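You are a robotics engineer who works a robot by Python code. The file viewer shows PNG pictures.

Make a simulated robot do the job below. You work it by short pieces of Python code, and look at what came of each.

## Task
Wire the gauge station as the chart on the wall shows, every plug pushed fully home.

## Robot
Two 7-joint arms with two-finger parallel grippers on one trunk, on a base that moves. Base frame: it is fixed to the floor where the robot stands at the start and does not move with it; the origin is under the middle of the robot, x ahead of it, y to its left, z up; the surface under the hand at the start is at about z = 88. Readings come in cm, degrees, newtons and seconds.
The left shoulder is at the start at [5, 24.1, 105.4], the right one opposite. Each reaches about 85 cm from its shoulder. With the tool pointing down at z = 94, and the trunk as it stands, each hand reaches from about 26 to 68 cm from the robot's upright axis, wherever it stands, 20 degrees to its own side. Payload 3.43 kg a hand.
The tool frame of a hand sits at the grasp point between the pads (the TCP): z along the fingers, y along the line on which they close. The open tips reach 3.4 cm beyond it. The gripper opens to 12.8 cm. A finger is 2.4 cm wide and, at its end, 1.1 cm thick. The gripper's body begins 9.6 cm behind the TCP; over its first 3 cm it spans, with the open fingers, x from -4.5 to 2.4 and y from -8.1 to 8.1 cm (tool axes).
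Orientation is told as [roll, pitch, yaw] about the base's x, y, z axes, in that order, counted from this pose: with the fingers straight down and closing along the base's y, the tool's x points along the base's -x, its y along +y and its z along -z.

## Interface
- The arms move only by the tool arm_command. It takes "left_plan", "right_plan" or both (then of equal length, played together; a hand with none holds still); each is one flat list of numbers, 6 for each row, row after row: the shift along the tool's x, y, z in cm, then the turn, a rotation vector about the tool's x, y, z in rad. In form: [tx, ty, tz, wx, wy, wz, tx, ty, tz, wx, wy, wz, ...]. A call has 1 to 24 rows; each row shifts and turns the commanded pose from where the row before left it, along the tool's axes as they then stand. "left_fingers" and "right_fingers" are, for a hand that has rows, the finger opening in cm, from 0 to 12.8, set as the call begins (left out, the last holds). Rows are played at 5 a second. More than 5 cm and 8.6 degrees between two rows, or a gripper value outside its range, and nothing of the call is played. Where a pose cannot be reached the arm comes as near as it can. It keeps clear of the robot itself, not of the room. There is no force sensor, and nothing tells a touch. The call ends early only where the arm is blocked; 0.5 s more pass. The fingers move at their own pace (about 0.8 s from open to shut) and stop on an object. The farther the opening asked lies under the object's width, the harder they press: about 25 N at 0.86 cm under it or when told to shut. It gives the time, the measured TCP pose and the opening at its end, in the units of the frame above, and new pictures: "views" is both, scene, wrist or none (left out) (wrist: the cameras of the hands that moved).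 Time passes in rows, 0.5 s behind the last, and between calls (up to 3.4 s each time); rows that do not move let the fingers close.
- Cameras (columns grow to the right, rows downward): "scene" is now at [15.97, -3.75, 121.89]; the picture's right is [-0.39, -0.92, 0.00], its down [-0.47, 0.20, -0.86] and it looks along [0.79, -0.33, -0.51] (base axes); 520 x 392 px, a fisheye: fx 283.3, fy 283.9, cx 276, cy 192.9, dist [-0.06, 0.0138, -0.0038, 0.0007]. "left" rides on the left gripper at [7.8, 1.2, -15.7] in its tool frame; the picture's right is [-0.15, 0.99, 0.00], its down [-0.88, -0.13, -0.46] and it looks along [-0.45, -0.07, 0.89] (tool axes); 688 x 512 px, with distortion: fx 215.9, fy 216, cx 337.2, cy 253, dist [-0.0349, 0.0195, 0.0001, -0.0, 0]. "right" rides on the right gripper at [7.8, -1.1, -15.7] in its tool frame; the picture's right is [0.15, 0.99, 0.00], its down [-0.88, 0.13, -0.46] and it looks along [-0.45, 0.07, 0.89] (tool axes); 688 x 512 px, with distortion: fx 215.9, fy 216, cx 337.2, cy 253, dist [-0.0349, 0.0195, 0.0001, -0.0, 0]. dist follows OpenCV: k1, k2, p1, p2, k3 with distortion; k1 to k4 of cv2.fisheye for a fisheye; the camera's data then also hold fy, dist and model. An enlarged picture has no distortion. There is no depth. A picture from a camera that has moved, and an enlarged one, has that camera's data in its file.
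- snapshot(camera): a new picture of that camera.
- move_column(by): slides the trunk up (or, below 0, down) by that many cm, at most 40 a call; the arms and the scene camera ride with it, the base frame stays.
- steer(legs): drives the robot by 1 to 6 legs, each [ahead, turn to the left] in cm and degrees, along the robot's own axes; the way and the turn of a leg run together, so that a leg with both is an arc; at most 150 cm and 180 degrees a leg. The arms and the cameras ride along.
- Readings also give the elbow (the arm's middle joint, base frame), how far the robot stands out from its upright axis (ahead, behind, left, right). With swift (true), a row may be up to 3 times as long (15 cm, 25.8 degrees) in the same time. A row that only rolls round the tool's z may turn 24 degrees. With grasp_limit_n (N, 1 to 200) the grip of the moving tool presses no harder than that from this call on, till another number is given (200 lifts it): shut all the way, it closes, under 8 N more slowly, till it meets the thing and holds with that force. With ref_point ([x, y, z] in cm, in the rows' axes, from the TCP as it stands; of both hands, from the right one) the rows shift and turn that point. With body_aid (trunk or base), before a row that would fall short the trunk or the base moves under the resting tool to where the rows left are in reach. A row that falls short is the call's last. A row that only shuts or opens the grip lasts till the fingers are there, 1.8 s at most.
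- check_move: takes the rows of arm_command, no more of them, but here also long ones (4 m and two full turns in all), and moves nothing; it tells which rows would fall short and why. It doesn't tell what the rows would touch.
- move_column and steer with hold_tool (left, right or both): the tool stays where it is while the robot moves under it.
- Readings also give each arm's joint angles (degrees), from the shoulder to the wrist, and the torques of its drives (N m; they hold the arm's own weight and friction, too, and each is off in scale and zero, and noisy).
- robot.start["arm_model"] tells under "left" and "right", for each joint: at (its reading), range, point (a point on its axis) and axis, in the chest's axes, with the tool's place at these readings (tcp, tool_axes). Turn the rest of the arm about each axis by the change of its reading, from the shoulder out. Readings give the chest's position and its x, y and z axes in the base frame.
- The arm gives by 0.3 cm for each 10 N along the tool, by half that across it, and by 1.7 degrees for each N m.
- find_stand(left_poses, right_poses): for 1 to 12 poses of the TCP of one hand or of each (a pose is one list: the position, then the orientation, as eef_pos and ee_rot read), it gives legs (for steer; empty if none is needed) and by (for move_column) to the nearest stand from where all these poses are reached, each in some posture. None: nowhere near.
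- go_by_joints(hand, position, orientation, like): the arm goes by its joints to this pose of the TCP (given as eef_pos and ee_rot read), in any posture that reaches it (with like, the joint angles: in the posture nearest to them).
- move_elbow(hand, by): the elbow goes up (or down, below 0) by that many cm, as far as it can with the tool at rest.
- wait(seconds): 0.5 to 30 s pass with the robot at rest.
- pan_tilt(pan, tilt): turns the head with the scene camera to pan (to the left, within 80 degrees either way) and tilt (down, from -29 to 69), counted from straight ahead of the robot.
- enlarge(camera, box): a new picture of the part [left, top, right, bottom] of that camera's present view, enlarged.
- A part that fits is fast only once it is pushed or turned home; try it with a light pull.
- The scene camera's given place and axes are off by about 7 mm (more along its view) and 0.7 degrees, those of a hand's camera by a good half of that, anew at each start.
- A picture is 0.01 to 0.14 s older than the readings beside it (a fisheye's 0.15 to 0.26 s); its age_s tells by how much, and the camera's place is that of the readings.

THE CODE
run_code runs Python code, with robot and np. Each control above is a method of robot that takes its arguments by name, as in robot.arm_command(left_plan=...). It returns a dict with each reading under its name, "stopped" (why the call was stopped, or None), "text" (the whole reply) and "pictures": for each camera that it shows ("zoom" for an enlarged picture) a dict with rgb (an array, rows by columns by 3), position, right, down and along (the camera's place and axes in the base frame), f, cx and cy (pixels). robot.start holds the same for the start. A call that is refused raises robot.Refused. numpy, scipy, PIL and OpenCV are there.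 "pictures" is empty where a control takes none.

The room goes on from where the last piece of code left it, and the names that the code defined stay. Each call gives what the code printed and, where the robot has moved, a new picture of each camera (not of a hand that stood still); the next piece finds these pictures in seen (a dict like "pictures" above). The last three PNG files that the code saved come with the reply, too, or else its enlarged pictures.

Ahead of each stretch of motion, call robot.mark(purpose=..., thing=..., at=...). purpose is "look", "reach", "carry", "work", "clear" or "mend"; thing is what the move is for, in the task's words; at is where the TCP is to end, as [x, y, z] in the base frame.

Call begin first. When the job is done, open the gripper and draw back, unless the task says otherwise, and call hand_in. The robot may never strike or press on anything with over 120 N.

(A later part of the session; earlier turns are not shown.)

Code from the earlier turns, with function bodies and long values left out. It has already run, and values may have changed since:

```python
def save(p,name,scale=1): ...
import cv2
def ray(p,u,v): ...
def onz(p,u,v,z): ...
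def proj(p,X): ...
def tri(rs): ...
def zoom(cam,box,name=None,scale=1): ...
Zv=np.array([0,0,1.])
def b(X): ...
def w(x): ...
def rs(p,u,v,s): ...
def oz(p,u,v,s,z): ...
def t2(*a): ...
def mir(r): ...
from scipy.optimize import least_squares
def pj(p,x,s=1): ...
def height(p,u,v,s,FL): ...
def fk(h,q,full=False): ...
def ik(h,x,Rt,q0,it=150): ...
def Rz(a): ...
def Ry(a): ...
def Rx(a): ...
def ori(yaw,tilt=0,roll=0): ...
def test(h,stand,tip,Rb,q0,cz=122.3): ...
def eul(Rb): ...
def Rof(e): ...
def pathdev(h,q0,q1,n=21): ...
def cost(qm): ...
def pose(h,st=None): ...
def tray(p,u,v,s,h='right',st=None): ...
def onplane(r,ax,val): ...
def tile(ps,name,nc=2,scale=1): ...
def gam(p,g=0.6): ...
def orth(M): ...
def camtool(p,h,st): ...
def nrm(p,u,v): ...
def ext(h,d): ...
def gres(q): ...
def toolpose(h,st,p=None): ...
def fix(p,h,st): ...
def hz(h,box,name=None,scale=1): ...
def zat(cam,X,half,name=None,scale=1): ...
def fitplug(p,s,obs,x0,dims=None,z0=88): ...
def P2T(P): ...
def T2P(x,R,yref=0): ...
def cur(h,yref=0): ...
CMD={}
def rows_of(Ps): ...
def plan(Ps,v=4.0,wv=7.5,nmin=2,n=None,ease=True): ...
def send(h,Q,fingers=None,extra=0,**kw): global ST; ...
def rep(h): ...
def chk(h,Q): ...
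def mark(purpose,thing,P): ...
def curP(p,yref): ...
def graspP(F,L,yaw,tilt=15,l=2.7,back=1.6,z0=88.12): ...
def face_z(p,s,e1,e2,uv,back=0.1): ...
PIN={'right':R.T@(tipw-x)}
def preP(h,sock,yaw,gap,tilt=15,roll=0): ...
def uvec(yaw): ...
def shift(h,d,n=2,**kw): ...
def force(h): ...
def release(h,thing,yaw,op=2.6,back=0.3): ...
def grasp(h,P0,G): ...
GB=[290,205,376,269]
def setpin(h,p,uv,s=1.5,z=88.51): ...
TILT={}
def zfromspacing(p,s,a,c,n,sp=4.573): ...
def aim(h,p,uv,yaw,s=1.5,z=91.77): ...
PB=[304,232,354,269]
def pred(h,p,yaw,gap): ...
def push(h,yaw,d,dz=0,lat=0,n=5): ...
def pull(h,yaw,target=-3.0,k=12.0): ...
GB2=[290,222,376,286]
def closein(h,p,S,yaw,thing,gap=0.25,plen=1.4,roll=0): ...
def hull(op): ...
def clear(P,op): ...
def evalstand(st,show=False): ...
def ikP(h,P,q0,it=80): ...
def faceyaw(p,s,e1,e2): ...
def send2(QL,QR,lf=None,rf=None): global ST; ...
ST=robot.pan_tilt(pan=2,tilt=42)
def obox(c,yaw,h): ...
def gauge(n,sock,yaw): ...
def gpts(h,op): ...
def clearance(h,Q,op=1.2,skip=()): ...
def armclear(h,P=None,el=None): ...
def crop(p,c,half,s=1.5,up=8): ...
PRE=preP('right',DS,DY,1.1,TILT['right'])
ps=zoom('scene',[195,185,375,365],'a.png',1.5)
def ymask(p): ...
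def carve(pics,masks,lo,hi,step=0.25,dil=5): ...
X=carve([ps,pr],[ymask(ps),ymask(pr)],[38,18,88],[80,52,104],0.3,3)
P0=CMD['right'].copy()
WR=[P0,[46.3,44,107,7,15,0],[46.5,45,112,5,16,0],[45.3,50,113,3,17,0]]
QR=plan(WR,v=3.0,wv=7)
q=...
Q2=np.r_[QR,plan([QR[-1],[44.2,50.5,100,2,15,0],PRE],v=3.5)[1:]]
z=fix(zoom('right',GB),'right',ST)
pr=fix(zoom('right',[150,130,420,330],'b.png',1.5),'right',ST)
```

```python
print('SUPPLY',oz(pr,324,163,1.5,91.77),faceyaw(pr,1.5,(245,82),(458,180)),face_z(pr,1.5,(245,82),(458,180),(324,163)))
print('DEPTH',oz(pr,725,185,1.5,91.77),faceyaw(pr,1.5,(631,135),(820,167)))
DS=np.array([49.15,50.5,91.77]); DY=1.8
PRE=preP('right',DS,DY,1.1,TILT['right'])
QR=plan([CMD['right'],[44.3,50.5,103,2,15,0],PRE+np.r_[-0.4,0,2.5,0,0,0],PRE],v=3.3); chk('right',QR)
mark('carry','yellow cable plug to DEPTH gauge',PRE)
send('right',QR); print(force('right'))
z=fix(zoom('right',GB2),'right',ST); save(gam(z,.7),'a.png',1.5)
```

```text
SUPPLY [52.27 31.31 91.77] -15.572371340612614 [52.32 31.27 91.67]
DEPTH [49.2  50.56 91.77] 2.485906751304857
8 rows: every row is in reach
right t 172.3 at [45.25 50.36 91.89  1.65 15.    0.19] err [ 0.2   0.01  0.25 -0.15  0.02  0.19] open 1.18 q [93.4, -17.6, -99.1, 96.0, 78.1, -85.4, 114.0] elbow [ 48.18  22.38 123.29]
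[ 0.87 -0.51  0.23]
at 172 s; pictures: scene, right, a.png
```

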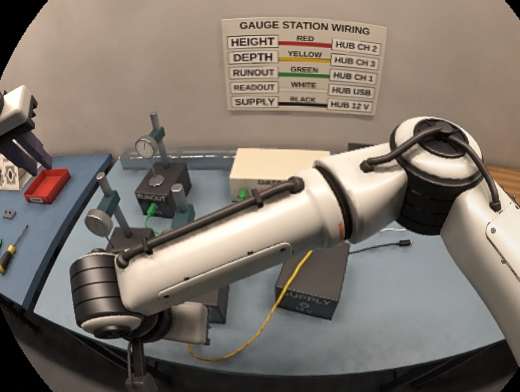

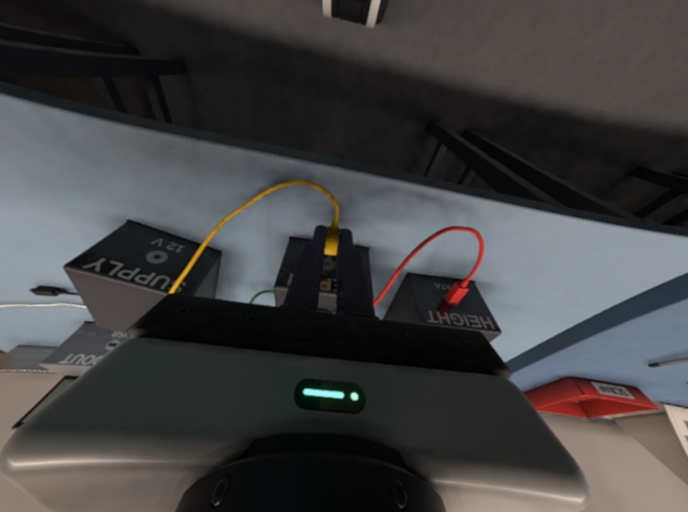

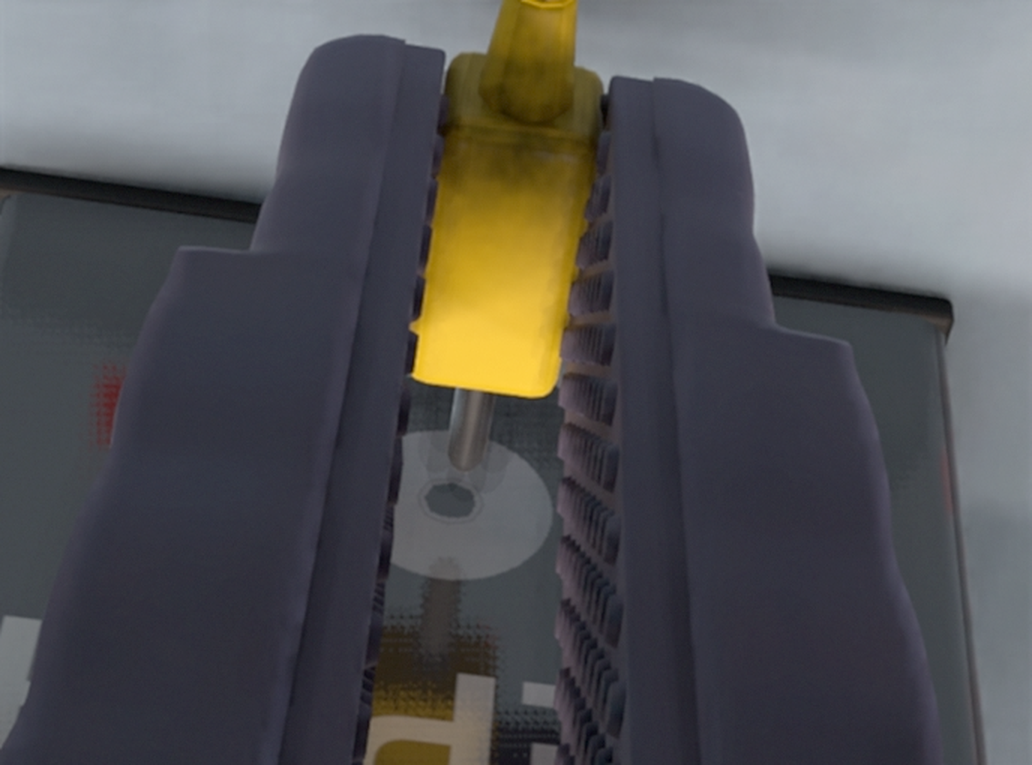

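```python
print('yaw',faceyaw(z,1.5,(0,168),(950,299)),face_z(z,1.5,(0,168),(950,299),(450,500)))
S=aim('right',z,(450,500),DY); pred('right',z,DY,0.9)
x,R=z['tool']; tp=x+R@PIN['right']
# pin + mirror image triangulation
def mirror(h,p,tip,mir,hole,yaw,s=1.5):
    x,R=p['tool']; tp=x+R@PIN[h]; u=uvec(yaw); v=np.array([-u[1],u[0],0]); d0=np.array(tip)-pj(p,tp,s)[0]
    r=least_squares(lambda g:pj(p,tp+2*g[0]*u,s)[0]+d0-np.array(mir),[0.5]); g=r.x[0]
    r2=least_squares(lambda a:pj(p,tp+g*u+a[0]*v+a[1]*Zv,s)[0]+d0+r.fun*-0.5-np.array(hole),[0,0])
    S=tp+g*u+r2.x[0]*v+r2.x[1]*Zv; print('mirror: gap %.2f lat %.2f dz %.2f'%(g,*r2.x),'res',r.fun,'d0',d0,'S',S); return S
Sm=mirror('right',z,(464,469),(445,558),(450,500),DY)
save(crop(z,(455,510),55,up=7),'b.png')
```

```text
yaw 1.9455199430697419 [49.13 50.46 91.77]
socket [49.13 50.46 91.77] pin [48.34 50.5  92.13] gap 0.78 lat -0.07 dz -0.36 pose [45.34 50.4  91.99  1.59 14.99  0.14]
pin px [[464.46 468.04]] arrives [[452.91 537.8 ]]
mirror: gap 0.58 lat -0.05 dz -0.17 res [4.16 0.69] d0 [-0.46  0.96] S [48.93 50.47 91.96]
origin 372.0 427.5 px per unit 4.666666666666667
at 172 s; pictures: b.png
```

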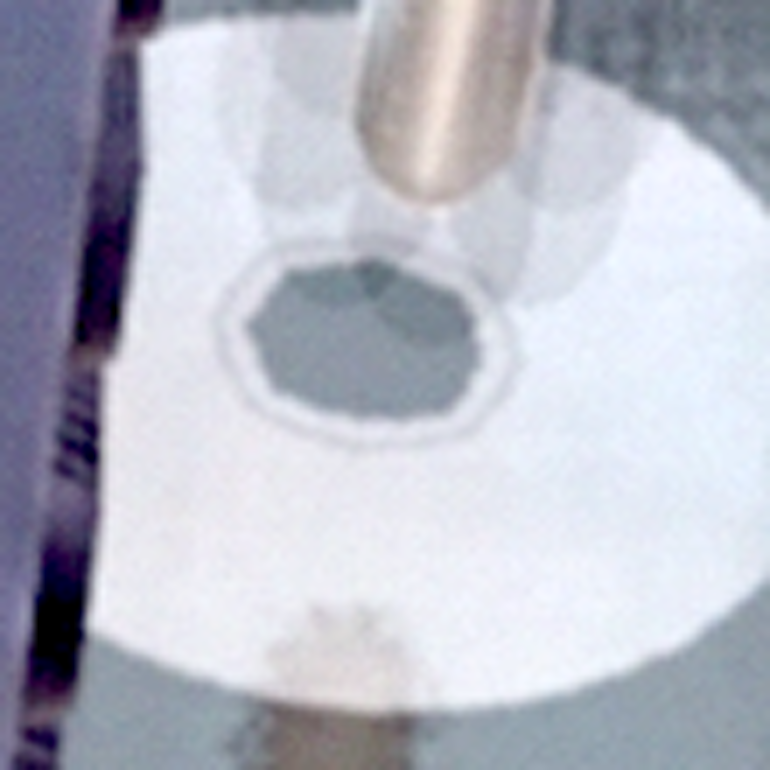

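```python
DY=1.9
z=closein('right',z,np.array([48.96,50.47,91.94]),DY,'yellow cable plug into DEPTH gauge',gap=0.2)
print(PB)
save(crop(z,pj(z,z['tool'][0]+z['tool'][1]@PIN['right'],1.5)[0]+[0,15],55,up=7),'b.png')
```

```text
right t 172.9 at [45.64 50.36 91.72  1.63 15.    0.1 ] err [-0.11  0.01 -0.09 -0.27  0.02  0.1 ] open 1.18 q [93.3, -17.4, -99.3, 95.6, 78.0, -85.2, 113.4] elbow [ 48.26  22.18 123.63]
pin px [[508.89 601.69]] arrives [[504.48 628.99]]
pose [45.68 50.4  91.8   1.54 15.01  0.05] target [45.75 50.35 91.81  1.9  14.98  0.  ]
[304, 232, 354, 269]
origin 426.0 534.0 px per unit 4.666666666666667
at 173 s; pictures: scene, right, a.png, b.png
```

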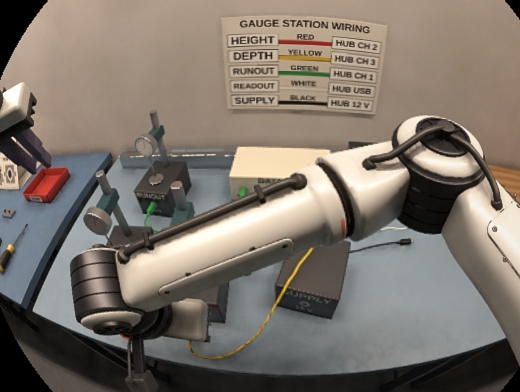

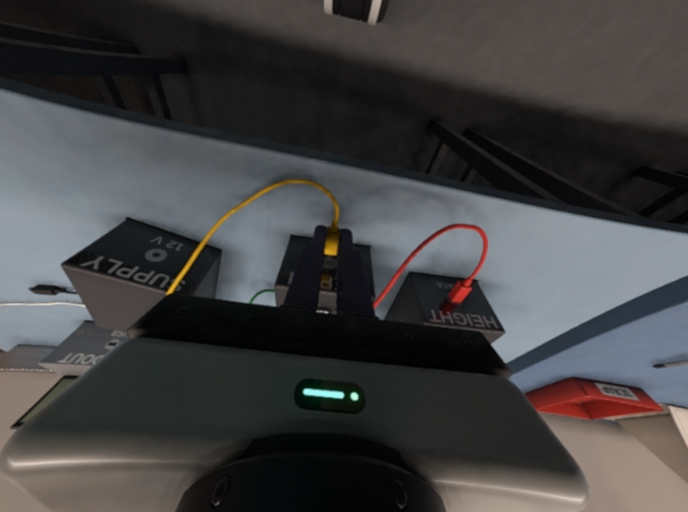

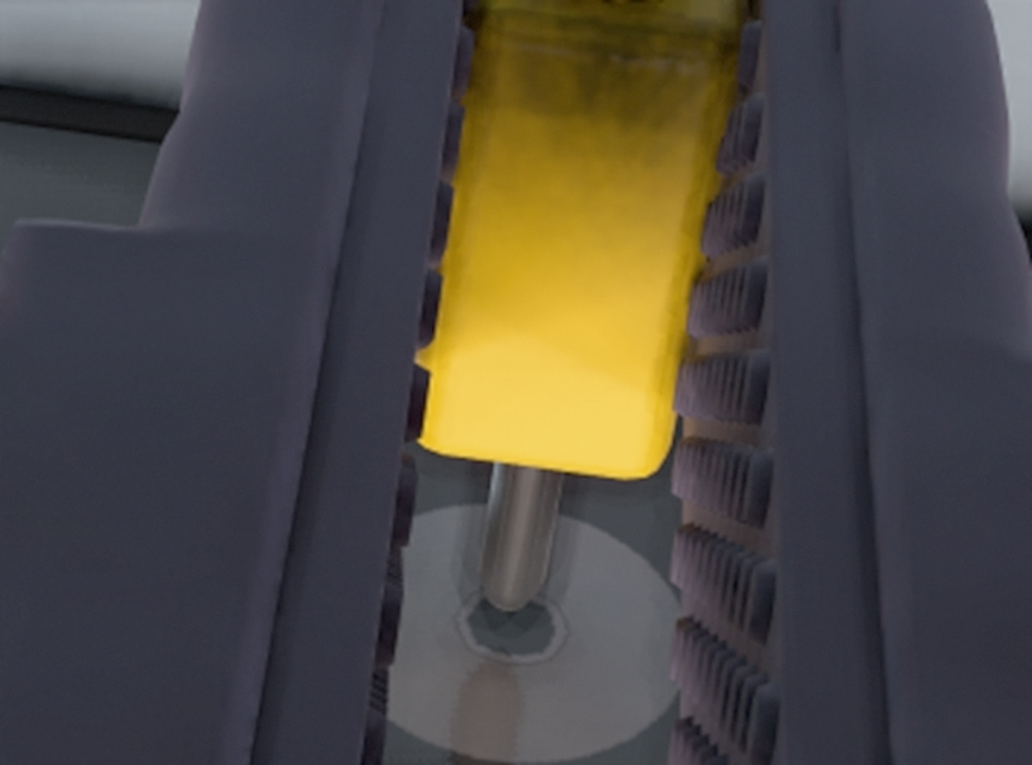

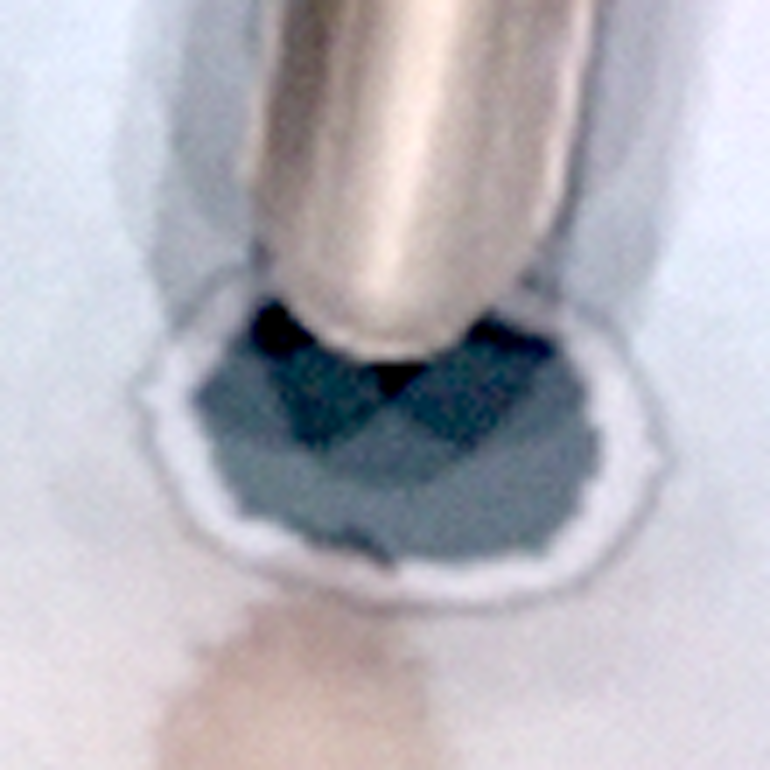

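```python
push('right',DY,2.55,dz=0.0,lat=0.03)
z=fix(zoom('right',PB),'right',ST); save(gam(z,.7),'a.png',1.5)
```

```text
right t 174.3 at [47.23 50.3  91.85  1.9  13.9   0.  ] err [-1.07 -0.16  0.04  0.   -1.08  0.  ] open 1.18 q [92.7, -16.3, -99.0, 92.1, 79.1, -84.5, 108.6] elbow [ 48.34  21.71 122.98]
force [12.36  2.48  3.06]
at 174 s; pictures: scene, right, a.png
```

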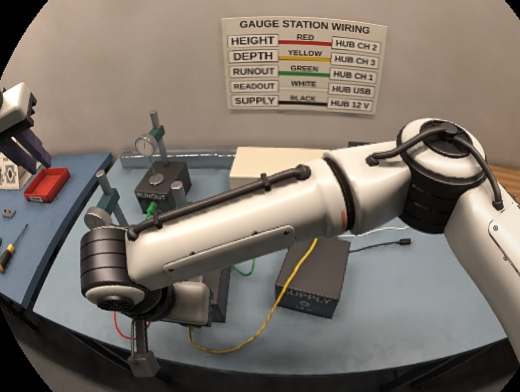

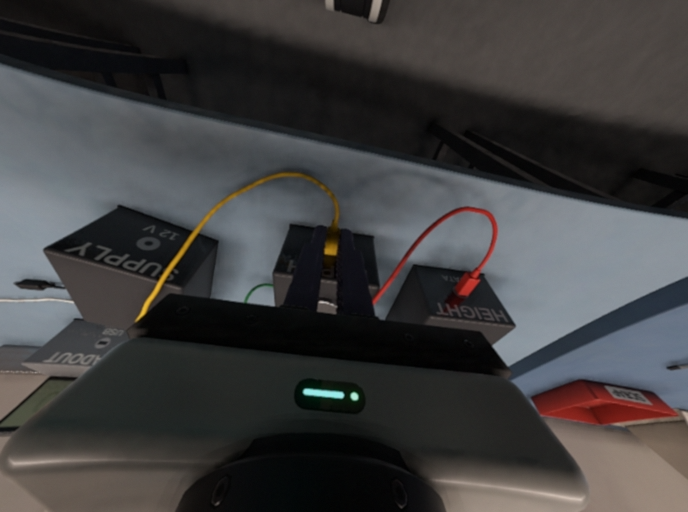

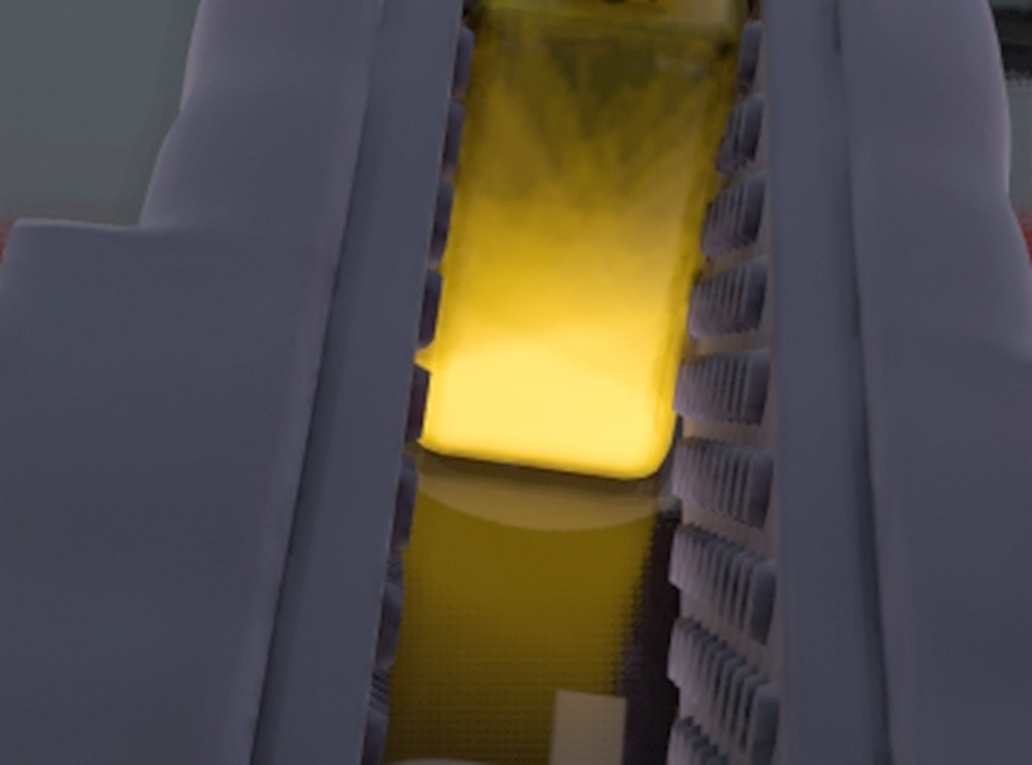

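```python
pull('right',DY,target=-3,k=11.5)
z=fix(zoom('right',PB),'right',ST); save(gam(z,.7),'a.png',1.5)
```

```text
right t 174.9 at [47.28 50.49 91.82  1.65 15.4   0.19] err [ 0.32  0.07  0.02 -0.25  0.42  0.19] open 1.18 q [92.8, -16.6, -99.3, 93.6, 77.4, -84.9, 110.9] elbow [ 48.52  21.76 123.23]
force [-0.88 -0.9  -0.25]
at 175 s; pictures: scene, a.png
```

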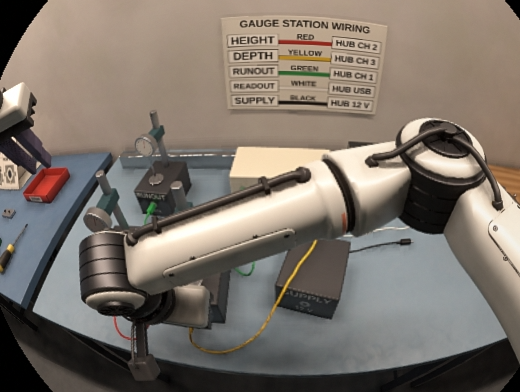

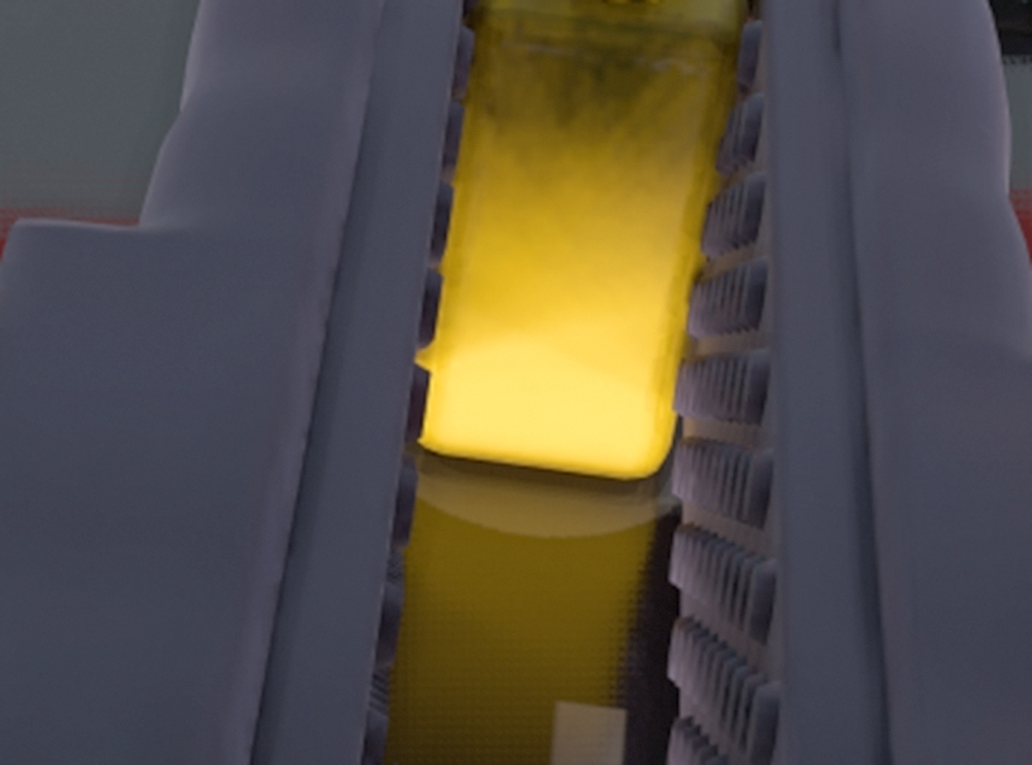

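```python
release('right','yellow cable plug',DY,2.8,0.3)
G=graspP(68.15,6.95,-86); A=G.copy(); A[2]+=3.5
P0=CMD['right'].copy()
WR=[P0,P0+np.r_[-0.5,0,3.8,0,0,0],[46.5,44.5,101,-3,15,0],[54,29,103,-32,15,0],[64,13.5,100,-70,15,0],A]
QR=plan(WR,v=3.8,wv=7.3); chk('right',QR); clearance('right',QR[1:],2.8)
q=np.array(ST['right_joint angles'])
for P in list(QR[::3]):
    q,e,mg,el=ikP('right',P,q); print(np.round(P),np.round(q),round(e,3),round(mg,1),np.round(el))
z=fix(zoom('right',GB2),'right',ST); save(gam(z,.7),'a.png',1.5)
```

```text
right t 175.7 at [47.24 50.4  91.84  2.15 15.4   0.19] err [-0.02 -0.03  0.04  0.25  0.42  0.19] open 2.79 q [92.9, -16.5, -99.2, 93.8, 77.5, -84.8, 110.5] elbow [ 48.64  21.56 123.11]
18 rows: every row is in reach
  clear depbox (0.8, [47.0, 50.0, 94.0, 2.0, 15.0, 0.0])
[47. 50. 92.  2. 15.  0.] [ 91. -16. -98.  93.  76. -86. 110.] 0.0 6.5 [ 49.  22. 122.]
[ 47.  47. 100.  -0.  15.   0.] [109. -12. -96. 101.  93. -83. 113.] 0.0 11.5 [ 48.  19. 132.]
[ 49.  37. 102. -14.  15.   0.] [117.   5. -99. 113. 100. -81. 121.] 0.0 27.5 [ 47.  10. 136.]
[ 55.  28. 103. -34.  15.   0.] [ 118.   19. -105.  113.  100.  -84.  125.] 0.0 30.6 [ 46.   3. 136.]
[ 60.  19. 102. -55.  15.   0.] [ 114.   29. -108.  107.   97.  -88.  129.] 0.0 26.7 [ 45.  -3. 133.]
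[ 65.  12.  99. -75.  15.   0.] [ 106.   35. -108.   94.   92.  -91.  132.] 0.0 24.1 [ 45.  -5. 129.]
[ 68.   7.  92. -86.  15.   0.] [  94.   36. -104.   83.   83.  -89.  133.] 0.0 25.6 [ 46.  -6. 123.]
at 176 s; pictures: scene, right, a.png
```

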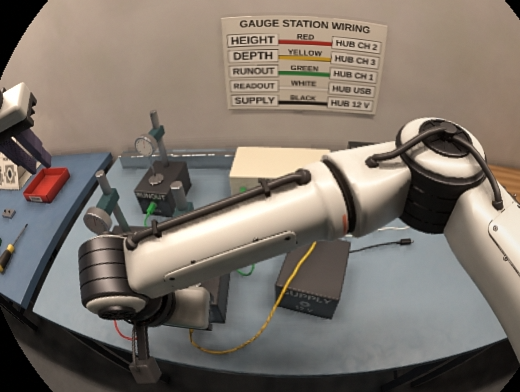

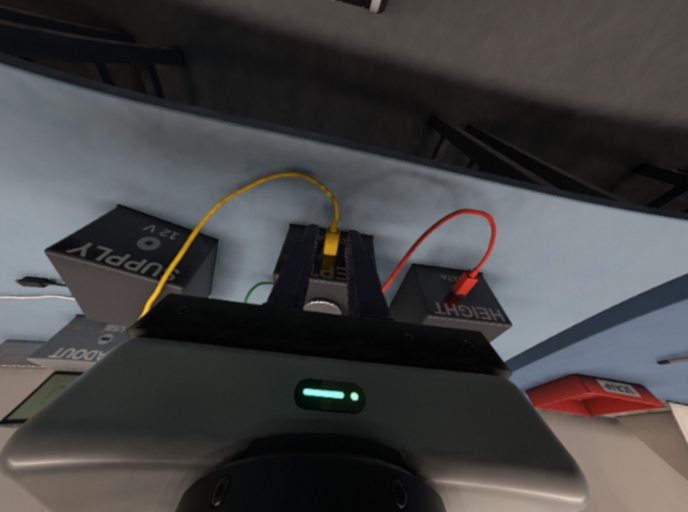

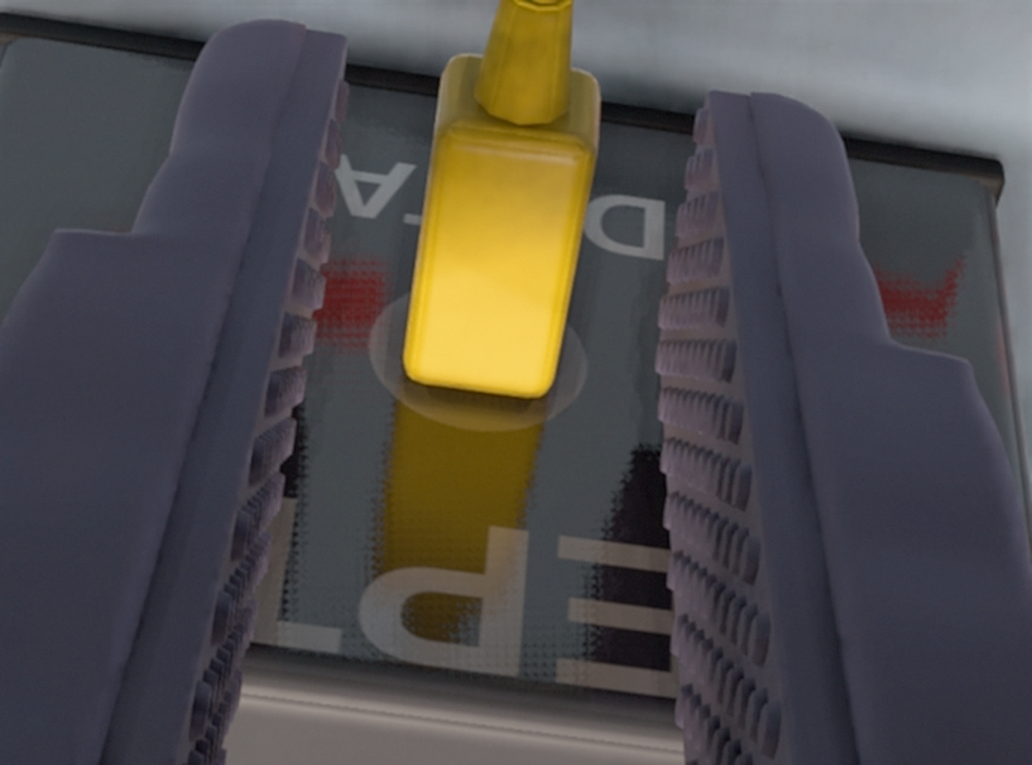

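```python
mark('reach','black cable free plug',G)
send('right',QR)
z=zat('right',[68.15,6.95,88.5],35,None); save(gam(z,.6),'a.png',1.5)
```

```text
right t 179.7 at [ 68.02   7.07  91.78 -86.05  15.1    0.19] err [-0.11 -0.13 -0.14 -0.05  0.1   0.19] open 2.79 q [90.6, 37.2, -98.5, 83.5, 80.2, -92.1, 133.5] elbow [ 45.46  -6.26 122.18]
at 180 s; pictures: scene, right, a.png
```

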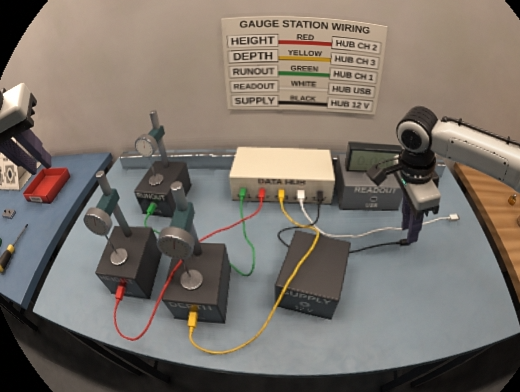

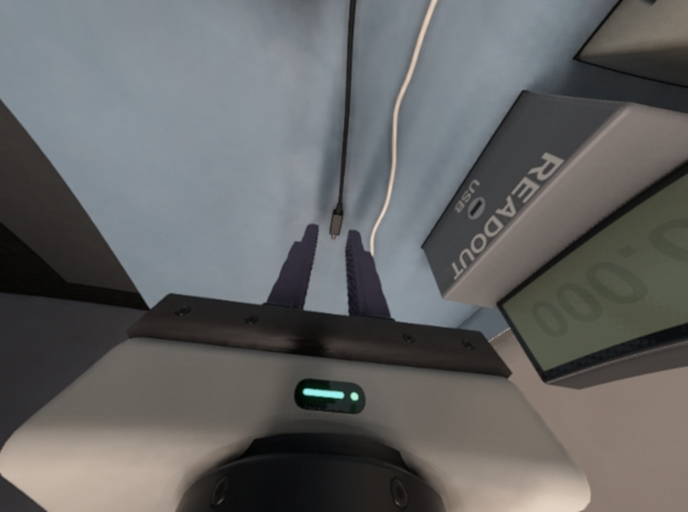

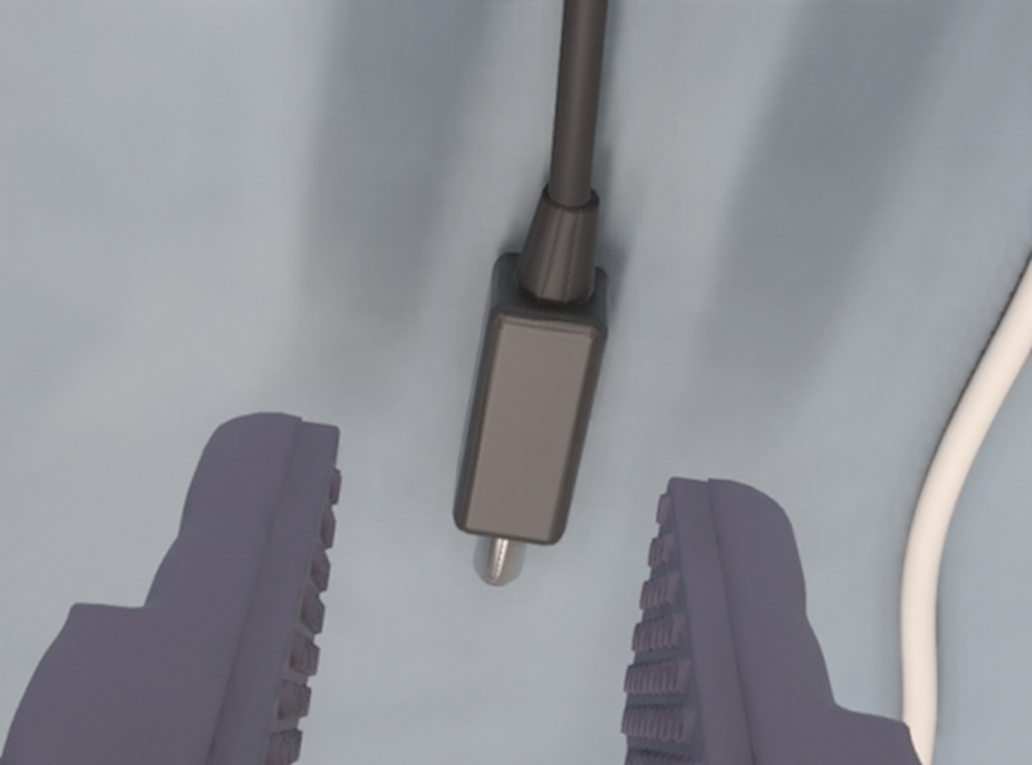

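```python
f,res=fitplug(z,1.5,[(1,-1,1,(452,530)),(1,1,1,(560,547)),(-1,-1,1,(490,310)),(-1,1,1,(605,327)),(-1,-1,0,(495,251)),(-1,1,0,(609,268)),('pin',(496,586)),('rel',(573,196))],[68.1,7,-86,2.7,1.1,1.2,1.0]);print(f,res)
zr=fix(zoom('right',[400,80,620,310],'b.png',1.5),'right',ST)
zu=fix(zoom('right',[450,185,506,227],'c.png',1.5),'right',ST)
```

```text
[ 68.36   6.85 -86.88   2.68   1.13   1.09   1.07] 4.5
at 180 s; pictures: b.png, c.png
```

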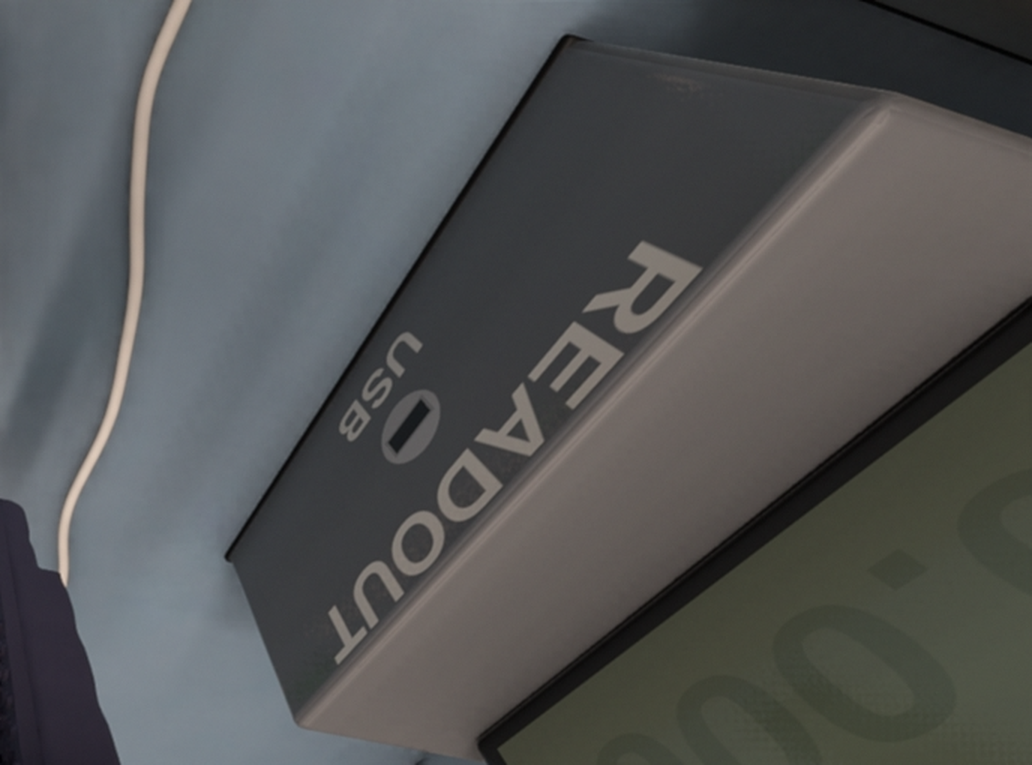

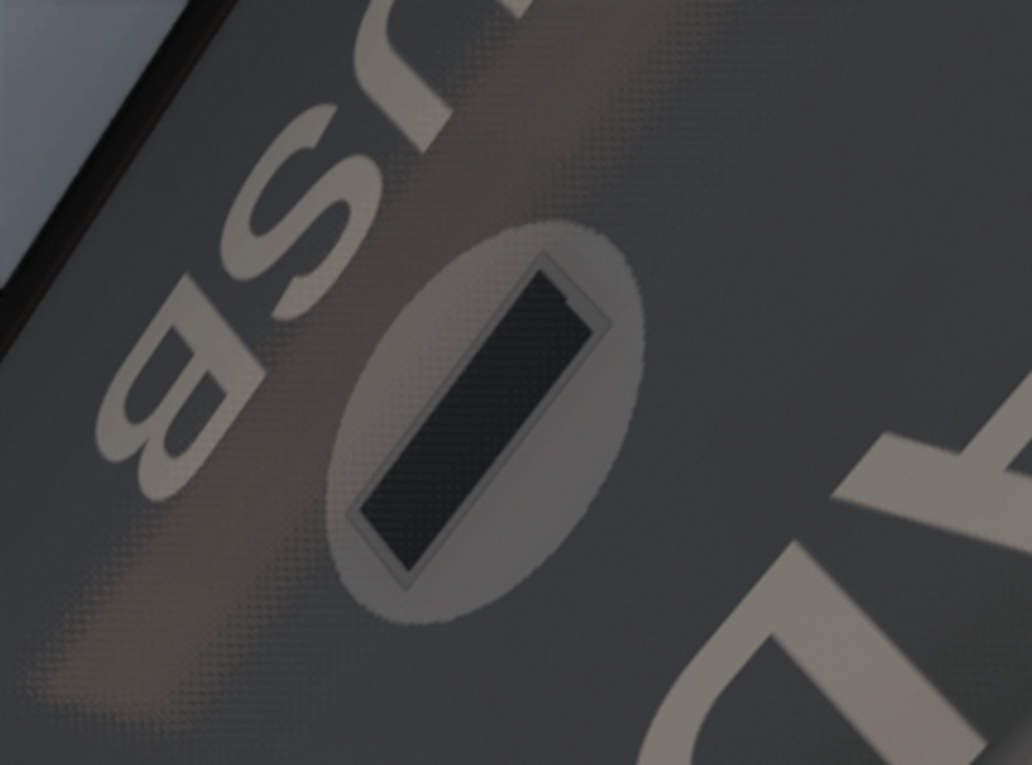

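```python
print('RO',oz(zr,410,427,1.5,91.77),faceyaw(zr,1.5,(566,35),(225,556)),face_z(zr,1.5,(566,35),(225,556),(410,427)))
G=graspP(f[0],f[1],f[2]); print(G); mark('reach','black cable free plug',G)
grasp('right',curP(z,-86),G)
z=fix(zoom('right',GB),'right',ST); save(gam(z,.6),'a.png',1.5)
zs=zoom('scene',[255,180,435,360],'b.png',1.5)
```

```text
RO [79.35 13.36 91.77] -0.7035146172476566 [79.39 13.34 91.72]
[ 68.35   7.1   88.42 -86.88  15.     0.  ]
right t 180.7 at [ 68.3    7.01  88.57 -86.52  15.2    0.29] err [-0.05 -0.09  0.15  0.36  0.2   0.29] open 2.79 q [87.0, 36.1, -99.2, 81.2, 78.0, -89.0, 133.8] elbow [ 45.77  -5.77 120.55]
right t 181.5 at [ 68.3    7.05  88.57 -86.38  15.    -0.29] err [-0.05 -0.05  0.15  0.51  0.   -0.29] open 1.09 q [87.0, 35.7, -99.1, 80.5, 78.4, -89.3, 133.3] elbow [ 45.9   -5.45 120.38]
at 182 s; pictures: scene, right, a.png, b.png
```

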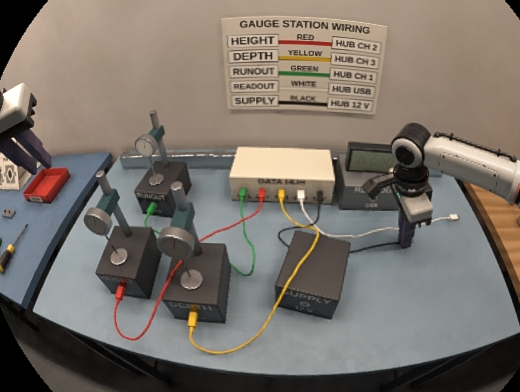

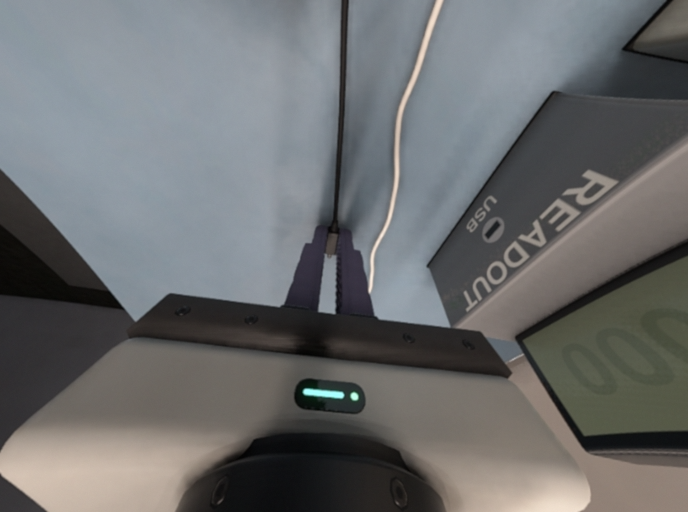

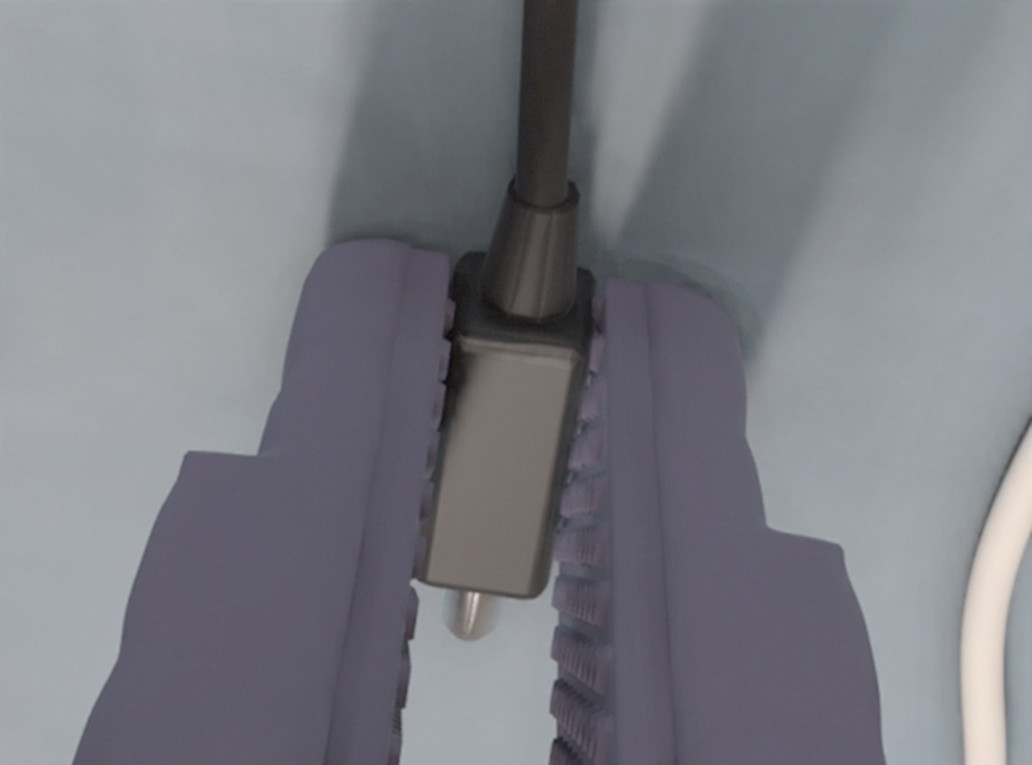

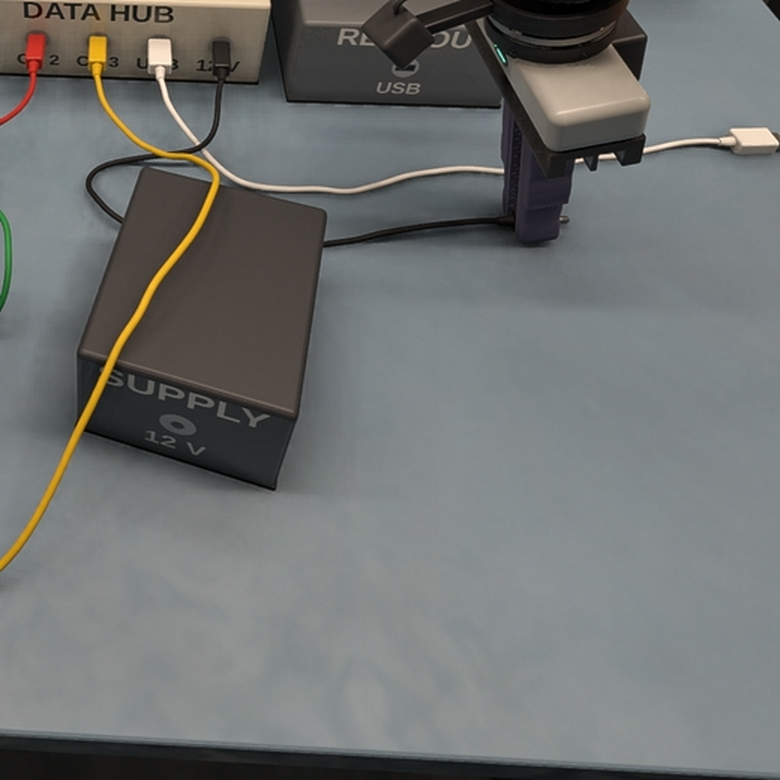

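```python
setpin('right',z,(468,640),z=88.56)
print('scene yaw',faceyaw(zs,1.5,(84,431),(277,490)))
SS=np.array([52.25,31.3,91.77]); SY=-15.3
PRE=preP('right',SS,SY,1.3,TILT['right']); print(PRE)
P0=cur('right',-86)
WR=[P0,P0+np.r_[-0.6,0.3,3.5,2,0,0],[60,11,98,-64,15,0],[50.5,19.5,100,-38,15,0],[46,28.5,99.5,-18,15,0],PRE+np.r_[-1.2,0.1,3,0,0,0],PRE]
QR=plan(WR,v=3.4,wv=7); chk('right',QR); clearance('right',QR,1.1)
q=np.array(ST['right_joint angles'])
for P in list(QR[::2])+[PRE]:
    q,e,mg,el=ikP('right',P,q); print(np.round(P),np.round(q),round(e,3),round(mg,1),np.round(el))
```

```text
pin in tool [-2.66  0.01  4.11] tilt 15.037507638030347
scene yaw -14.602927541006402
[ 48.34  32.36  91.77 -15.3   15.04   0.  ]
16 rows: every row is in reach
  clear sup (2.9, [48.0, 32.0, 92.0, -15.0, 15.0, 0.0])
[ 68.   7.  89. -86.  15.  -0.] [  87.   36. -100.   80.   79.  -89.  133.] 0.0 26.0 [ 46.  -6. 121.]
[ 67.   8.  93. -83.  15.  -0.] [  95.   38. -103.   87.   84.  -91.  132.] 0.0 24.4 [ 45.  -6. 124.]
[ 62.  10.  97. -71.  15.  -0.] [ 103.   42. -106.  103.   87.  -91.  131.] 0.0 24.1 [ 44.  -8. 127.]
[ 57.  13.  99. -57.  15.   0.] [ 109.   43. -107.  117.   89.  -90.  130.] 0.0 24.8 [ 43.  -9. 129.]
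[ 53.  17. 100. -45.  15.   0.] [ 113.   40. -107.  127.   92.  -88.  131.] 0.0 16.6 [ 43.  -7. 132.]
[ 49.  22. 100. -32.  15.   0.] [ 115.   31. -105.  133.   93.  -84.  131.] 0.0 11.1 [ 45.  -4. 133.]
[ 46.  27. 100. -19.  15.   0.] [ 116.   20. -103.  133.   94.  -81.  130.] 0.0 10.8 [ 47.   2. 135.]
[ 47.  32.  96. -15.  15.   0.] [ 108.   11. -104.  126.   87.  -81.  131.] 0.0 17.7 [ 49.   7. 131.]
[ 48.  32.  92. -15.  15.   0.] [  98.   12. -105.  123.   77.  -83.  129.] 0.0 20.9 [ 50.   7. 126.]
[ 48.  32.  92. -15.  15.   0.] [  97.   12. -105.  123.   77.  -84.  129.] 0.0 20.9 [ 50.   6. 126.]
at 182 s; pictures: scene
```

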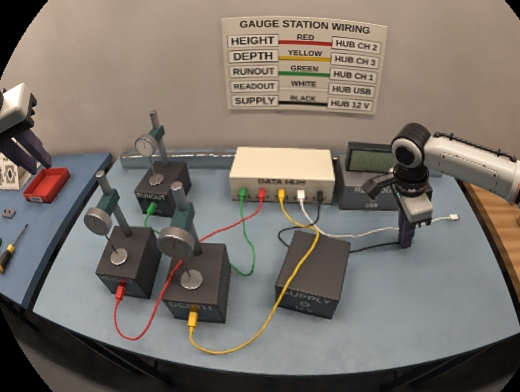

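```python
SY=-15.1
mark('carry','black cable plug to SUPPLY',PRE)
send('right',QR); print(force('right'))
z=fix(zoom('right',GB2),'right',ST); save(gam(z,.7),'a.png',1.5)
```

```text
right t 185.1 at [ 48.65  32.49  91.66 -15.23  15.1   -0.1 ] err [ 0.32  0.13 -0.11  0.07  0.06 -0.1 ] open 1.09 q [92.4, 12.6, -100.4, 122.3, 74.6, -89.5, 126.8] elbow [ 50.35   6.39 122.76]
[-0.99  2.32 -0.43]
at 186 s; pictures: scene, right, a.png
```

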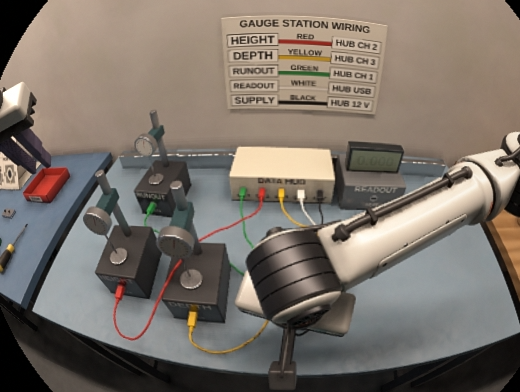

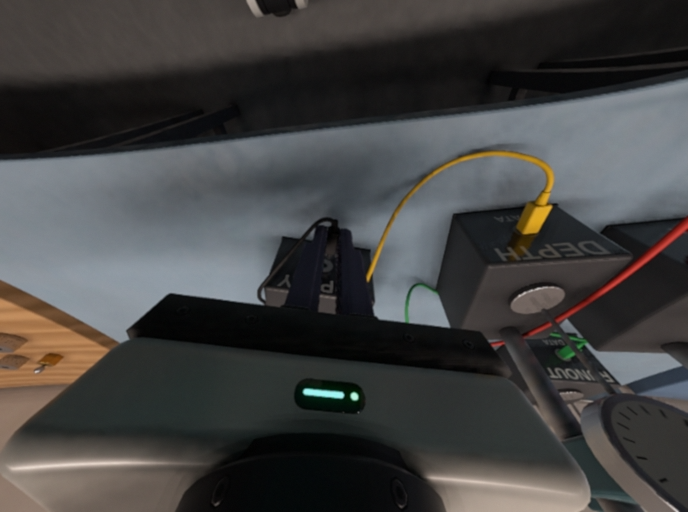

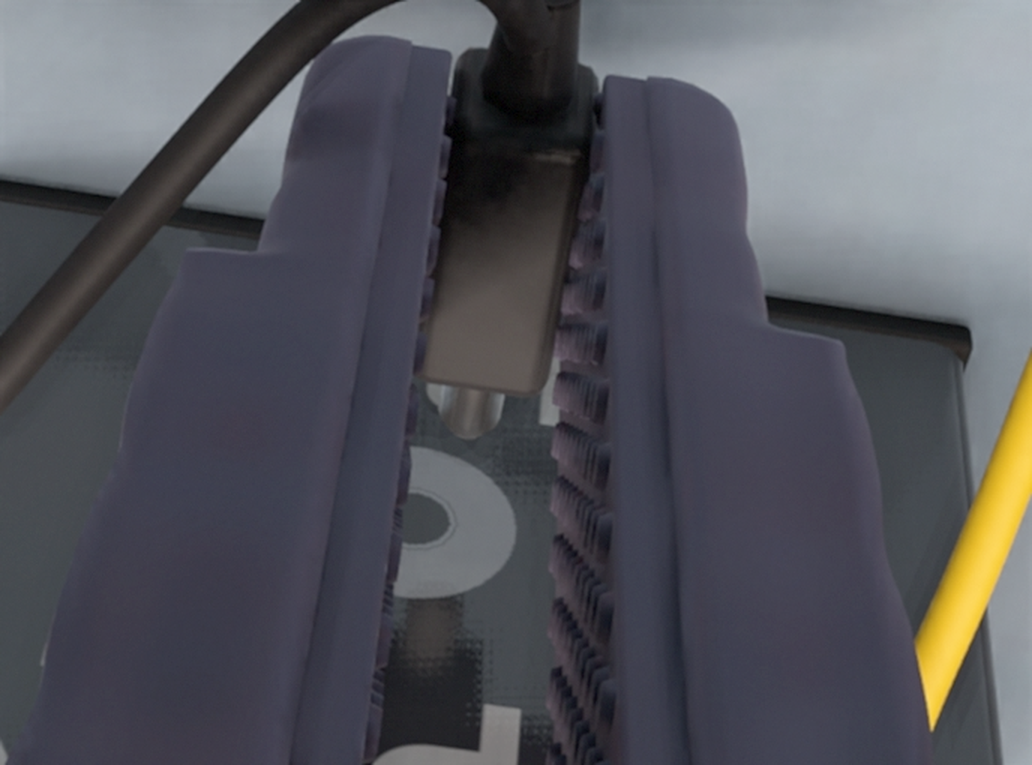

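```python
z2=fix(zoom('right',[245,200,395,312]),'right',ST); save(gam(z2,.6),'a.png',1.5)
zs=zoom('scene',[255,165,365,275]); save(gam(zs,.8),'b.png',1.5)
z3=fix(zoom('right',[300,205,365,253]),'right',ST); save(gam(z3,.5),'c.png',1.5)
```

```text
at 192 s; pictures: a.png, b.png, c.png
```

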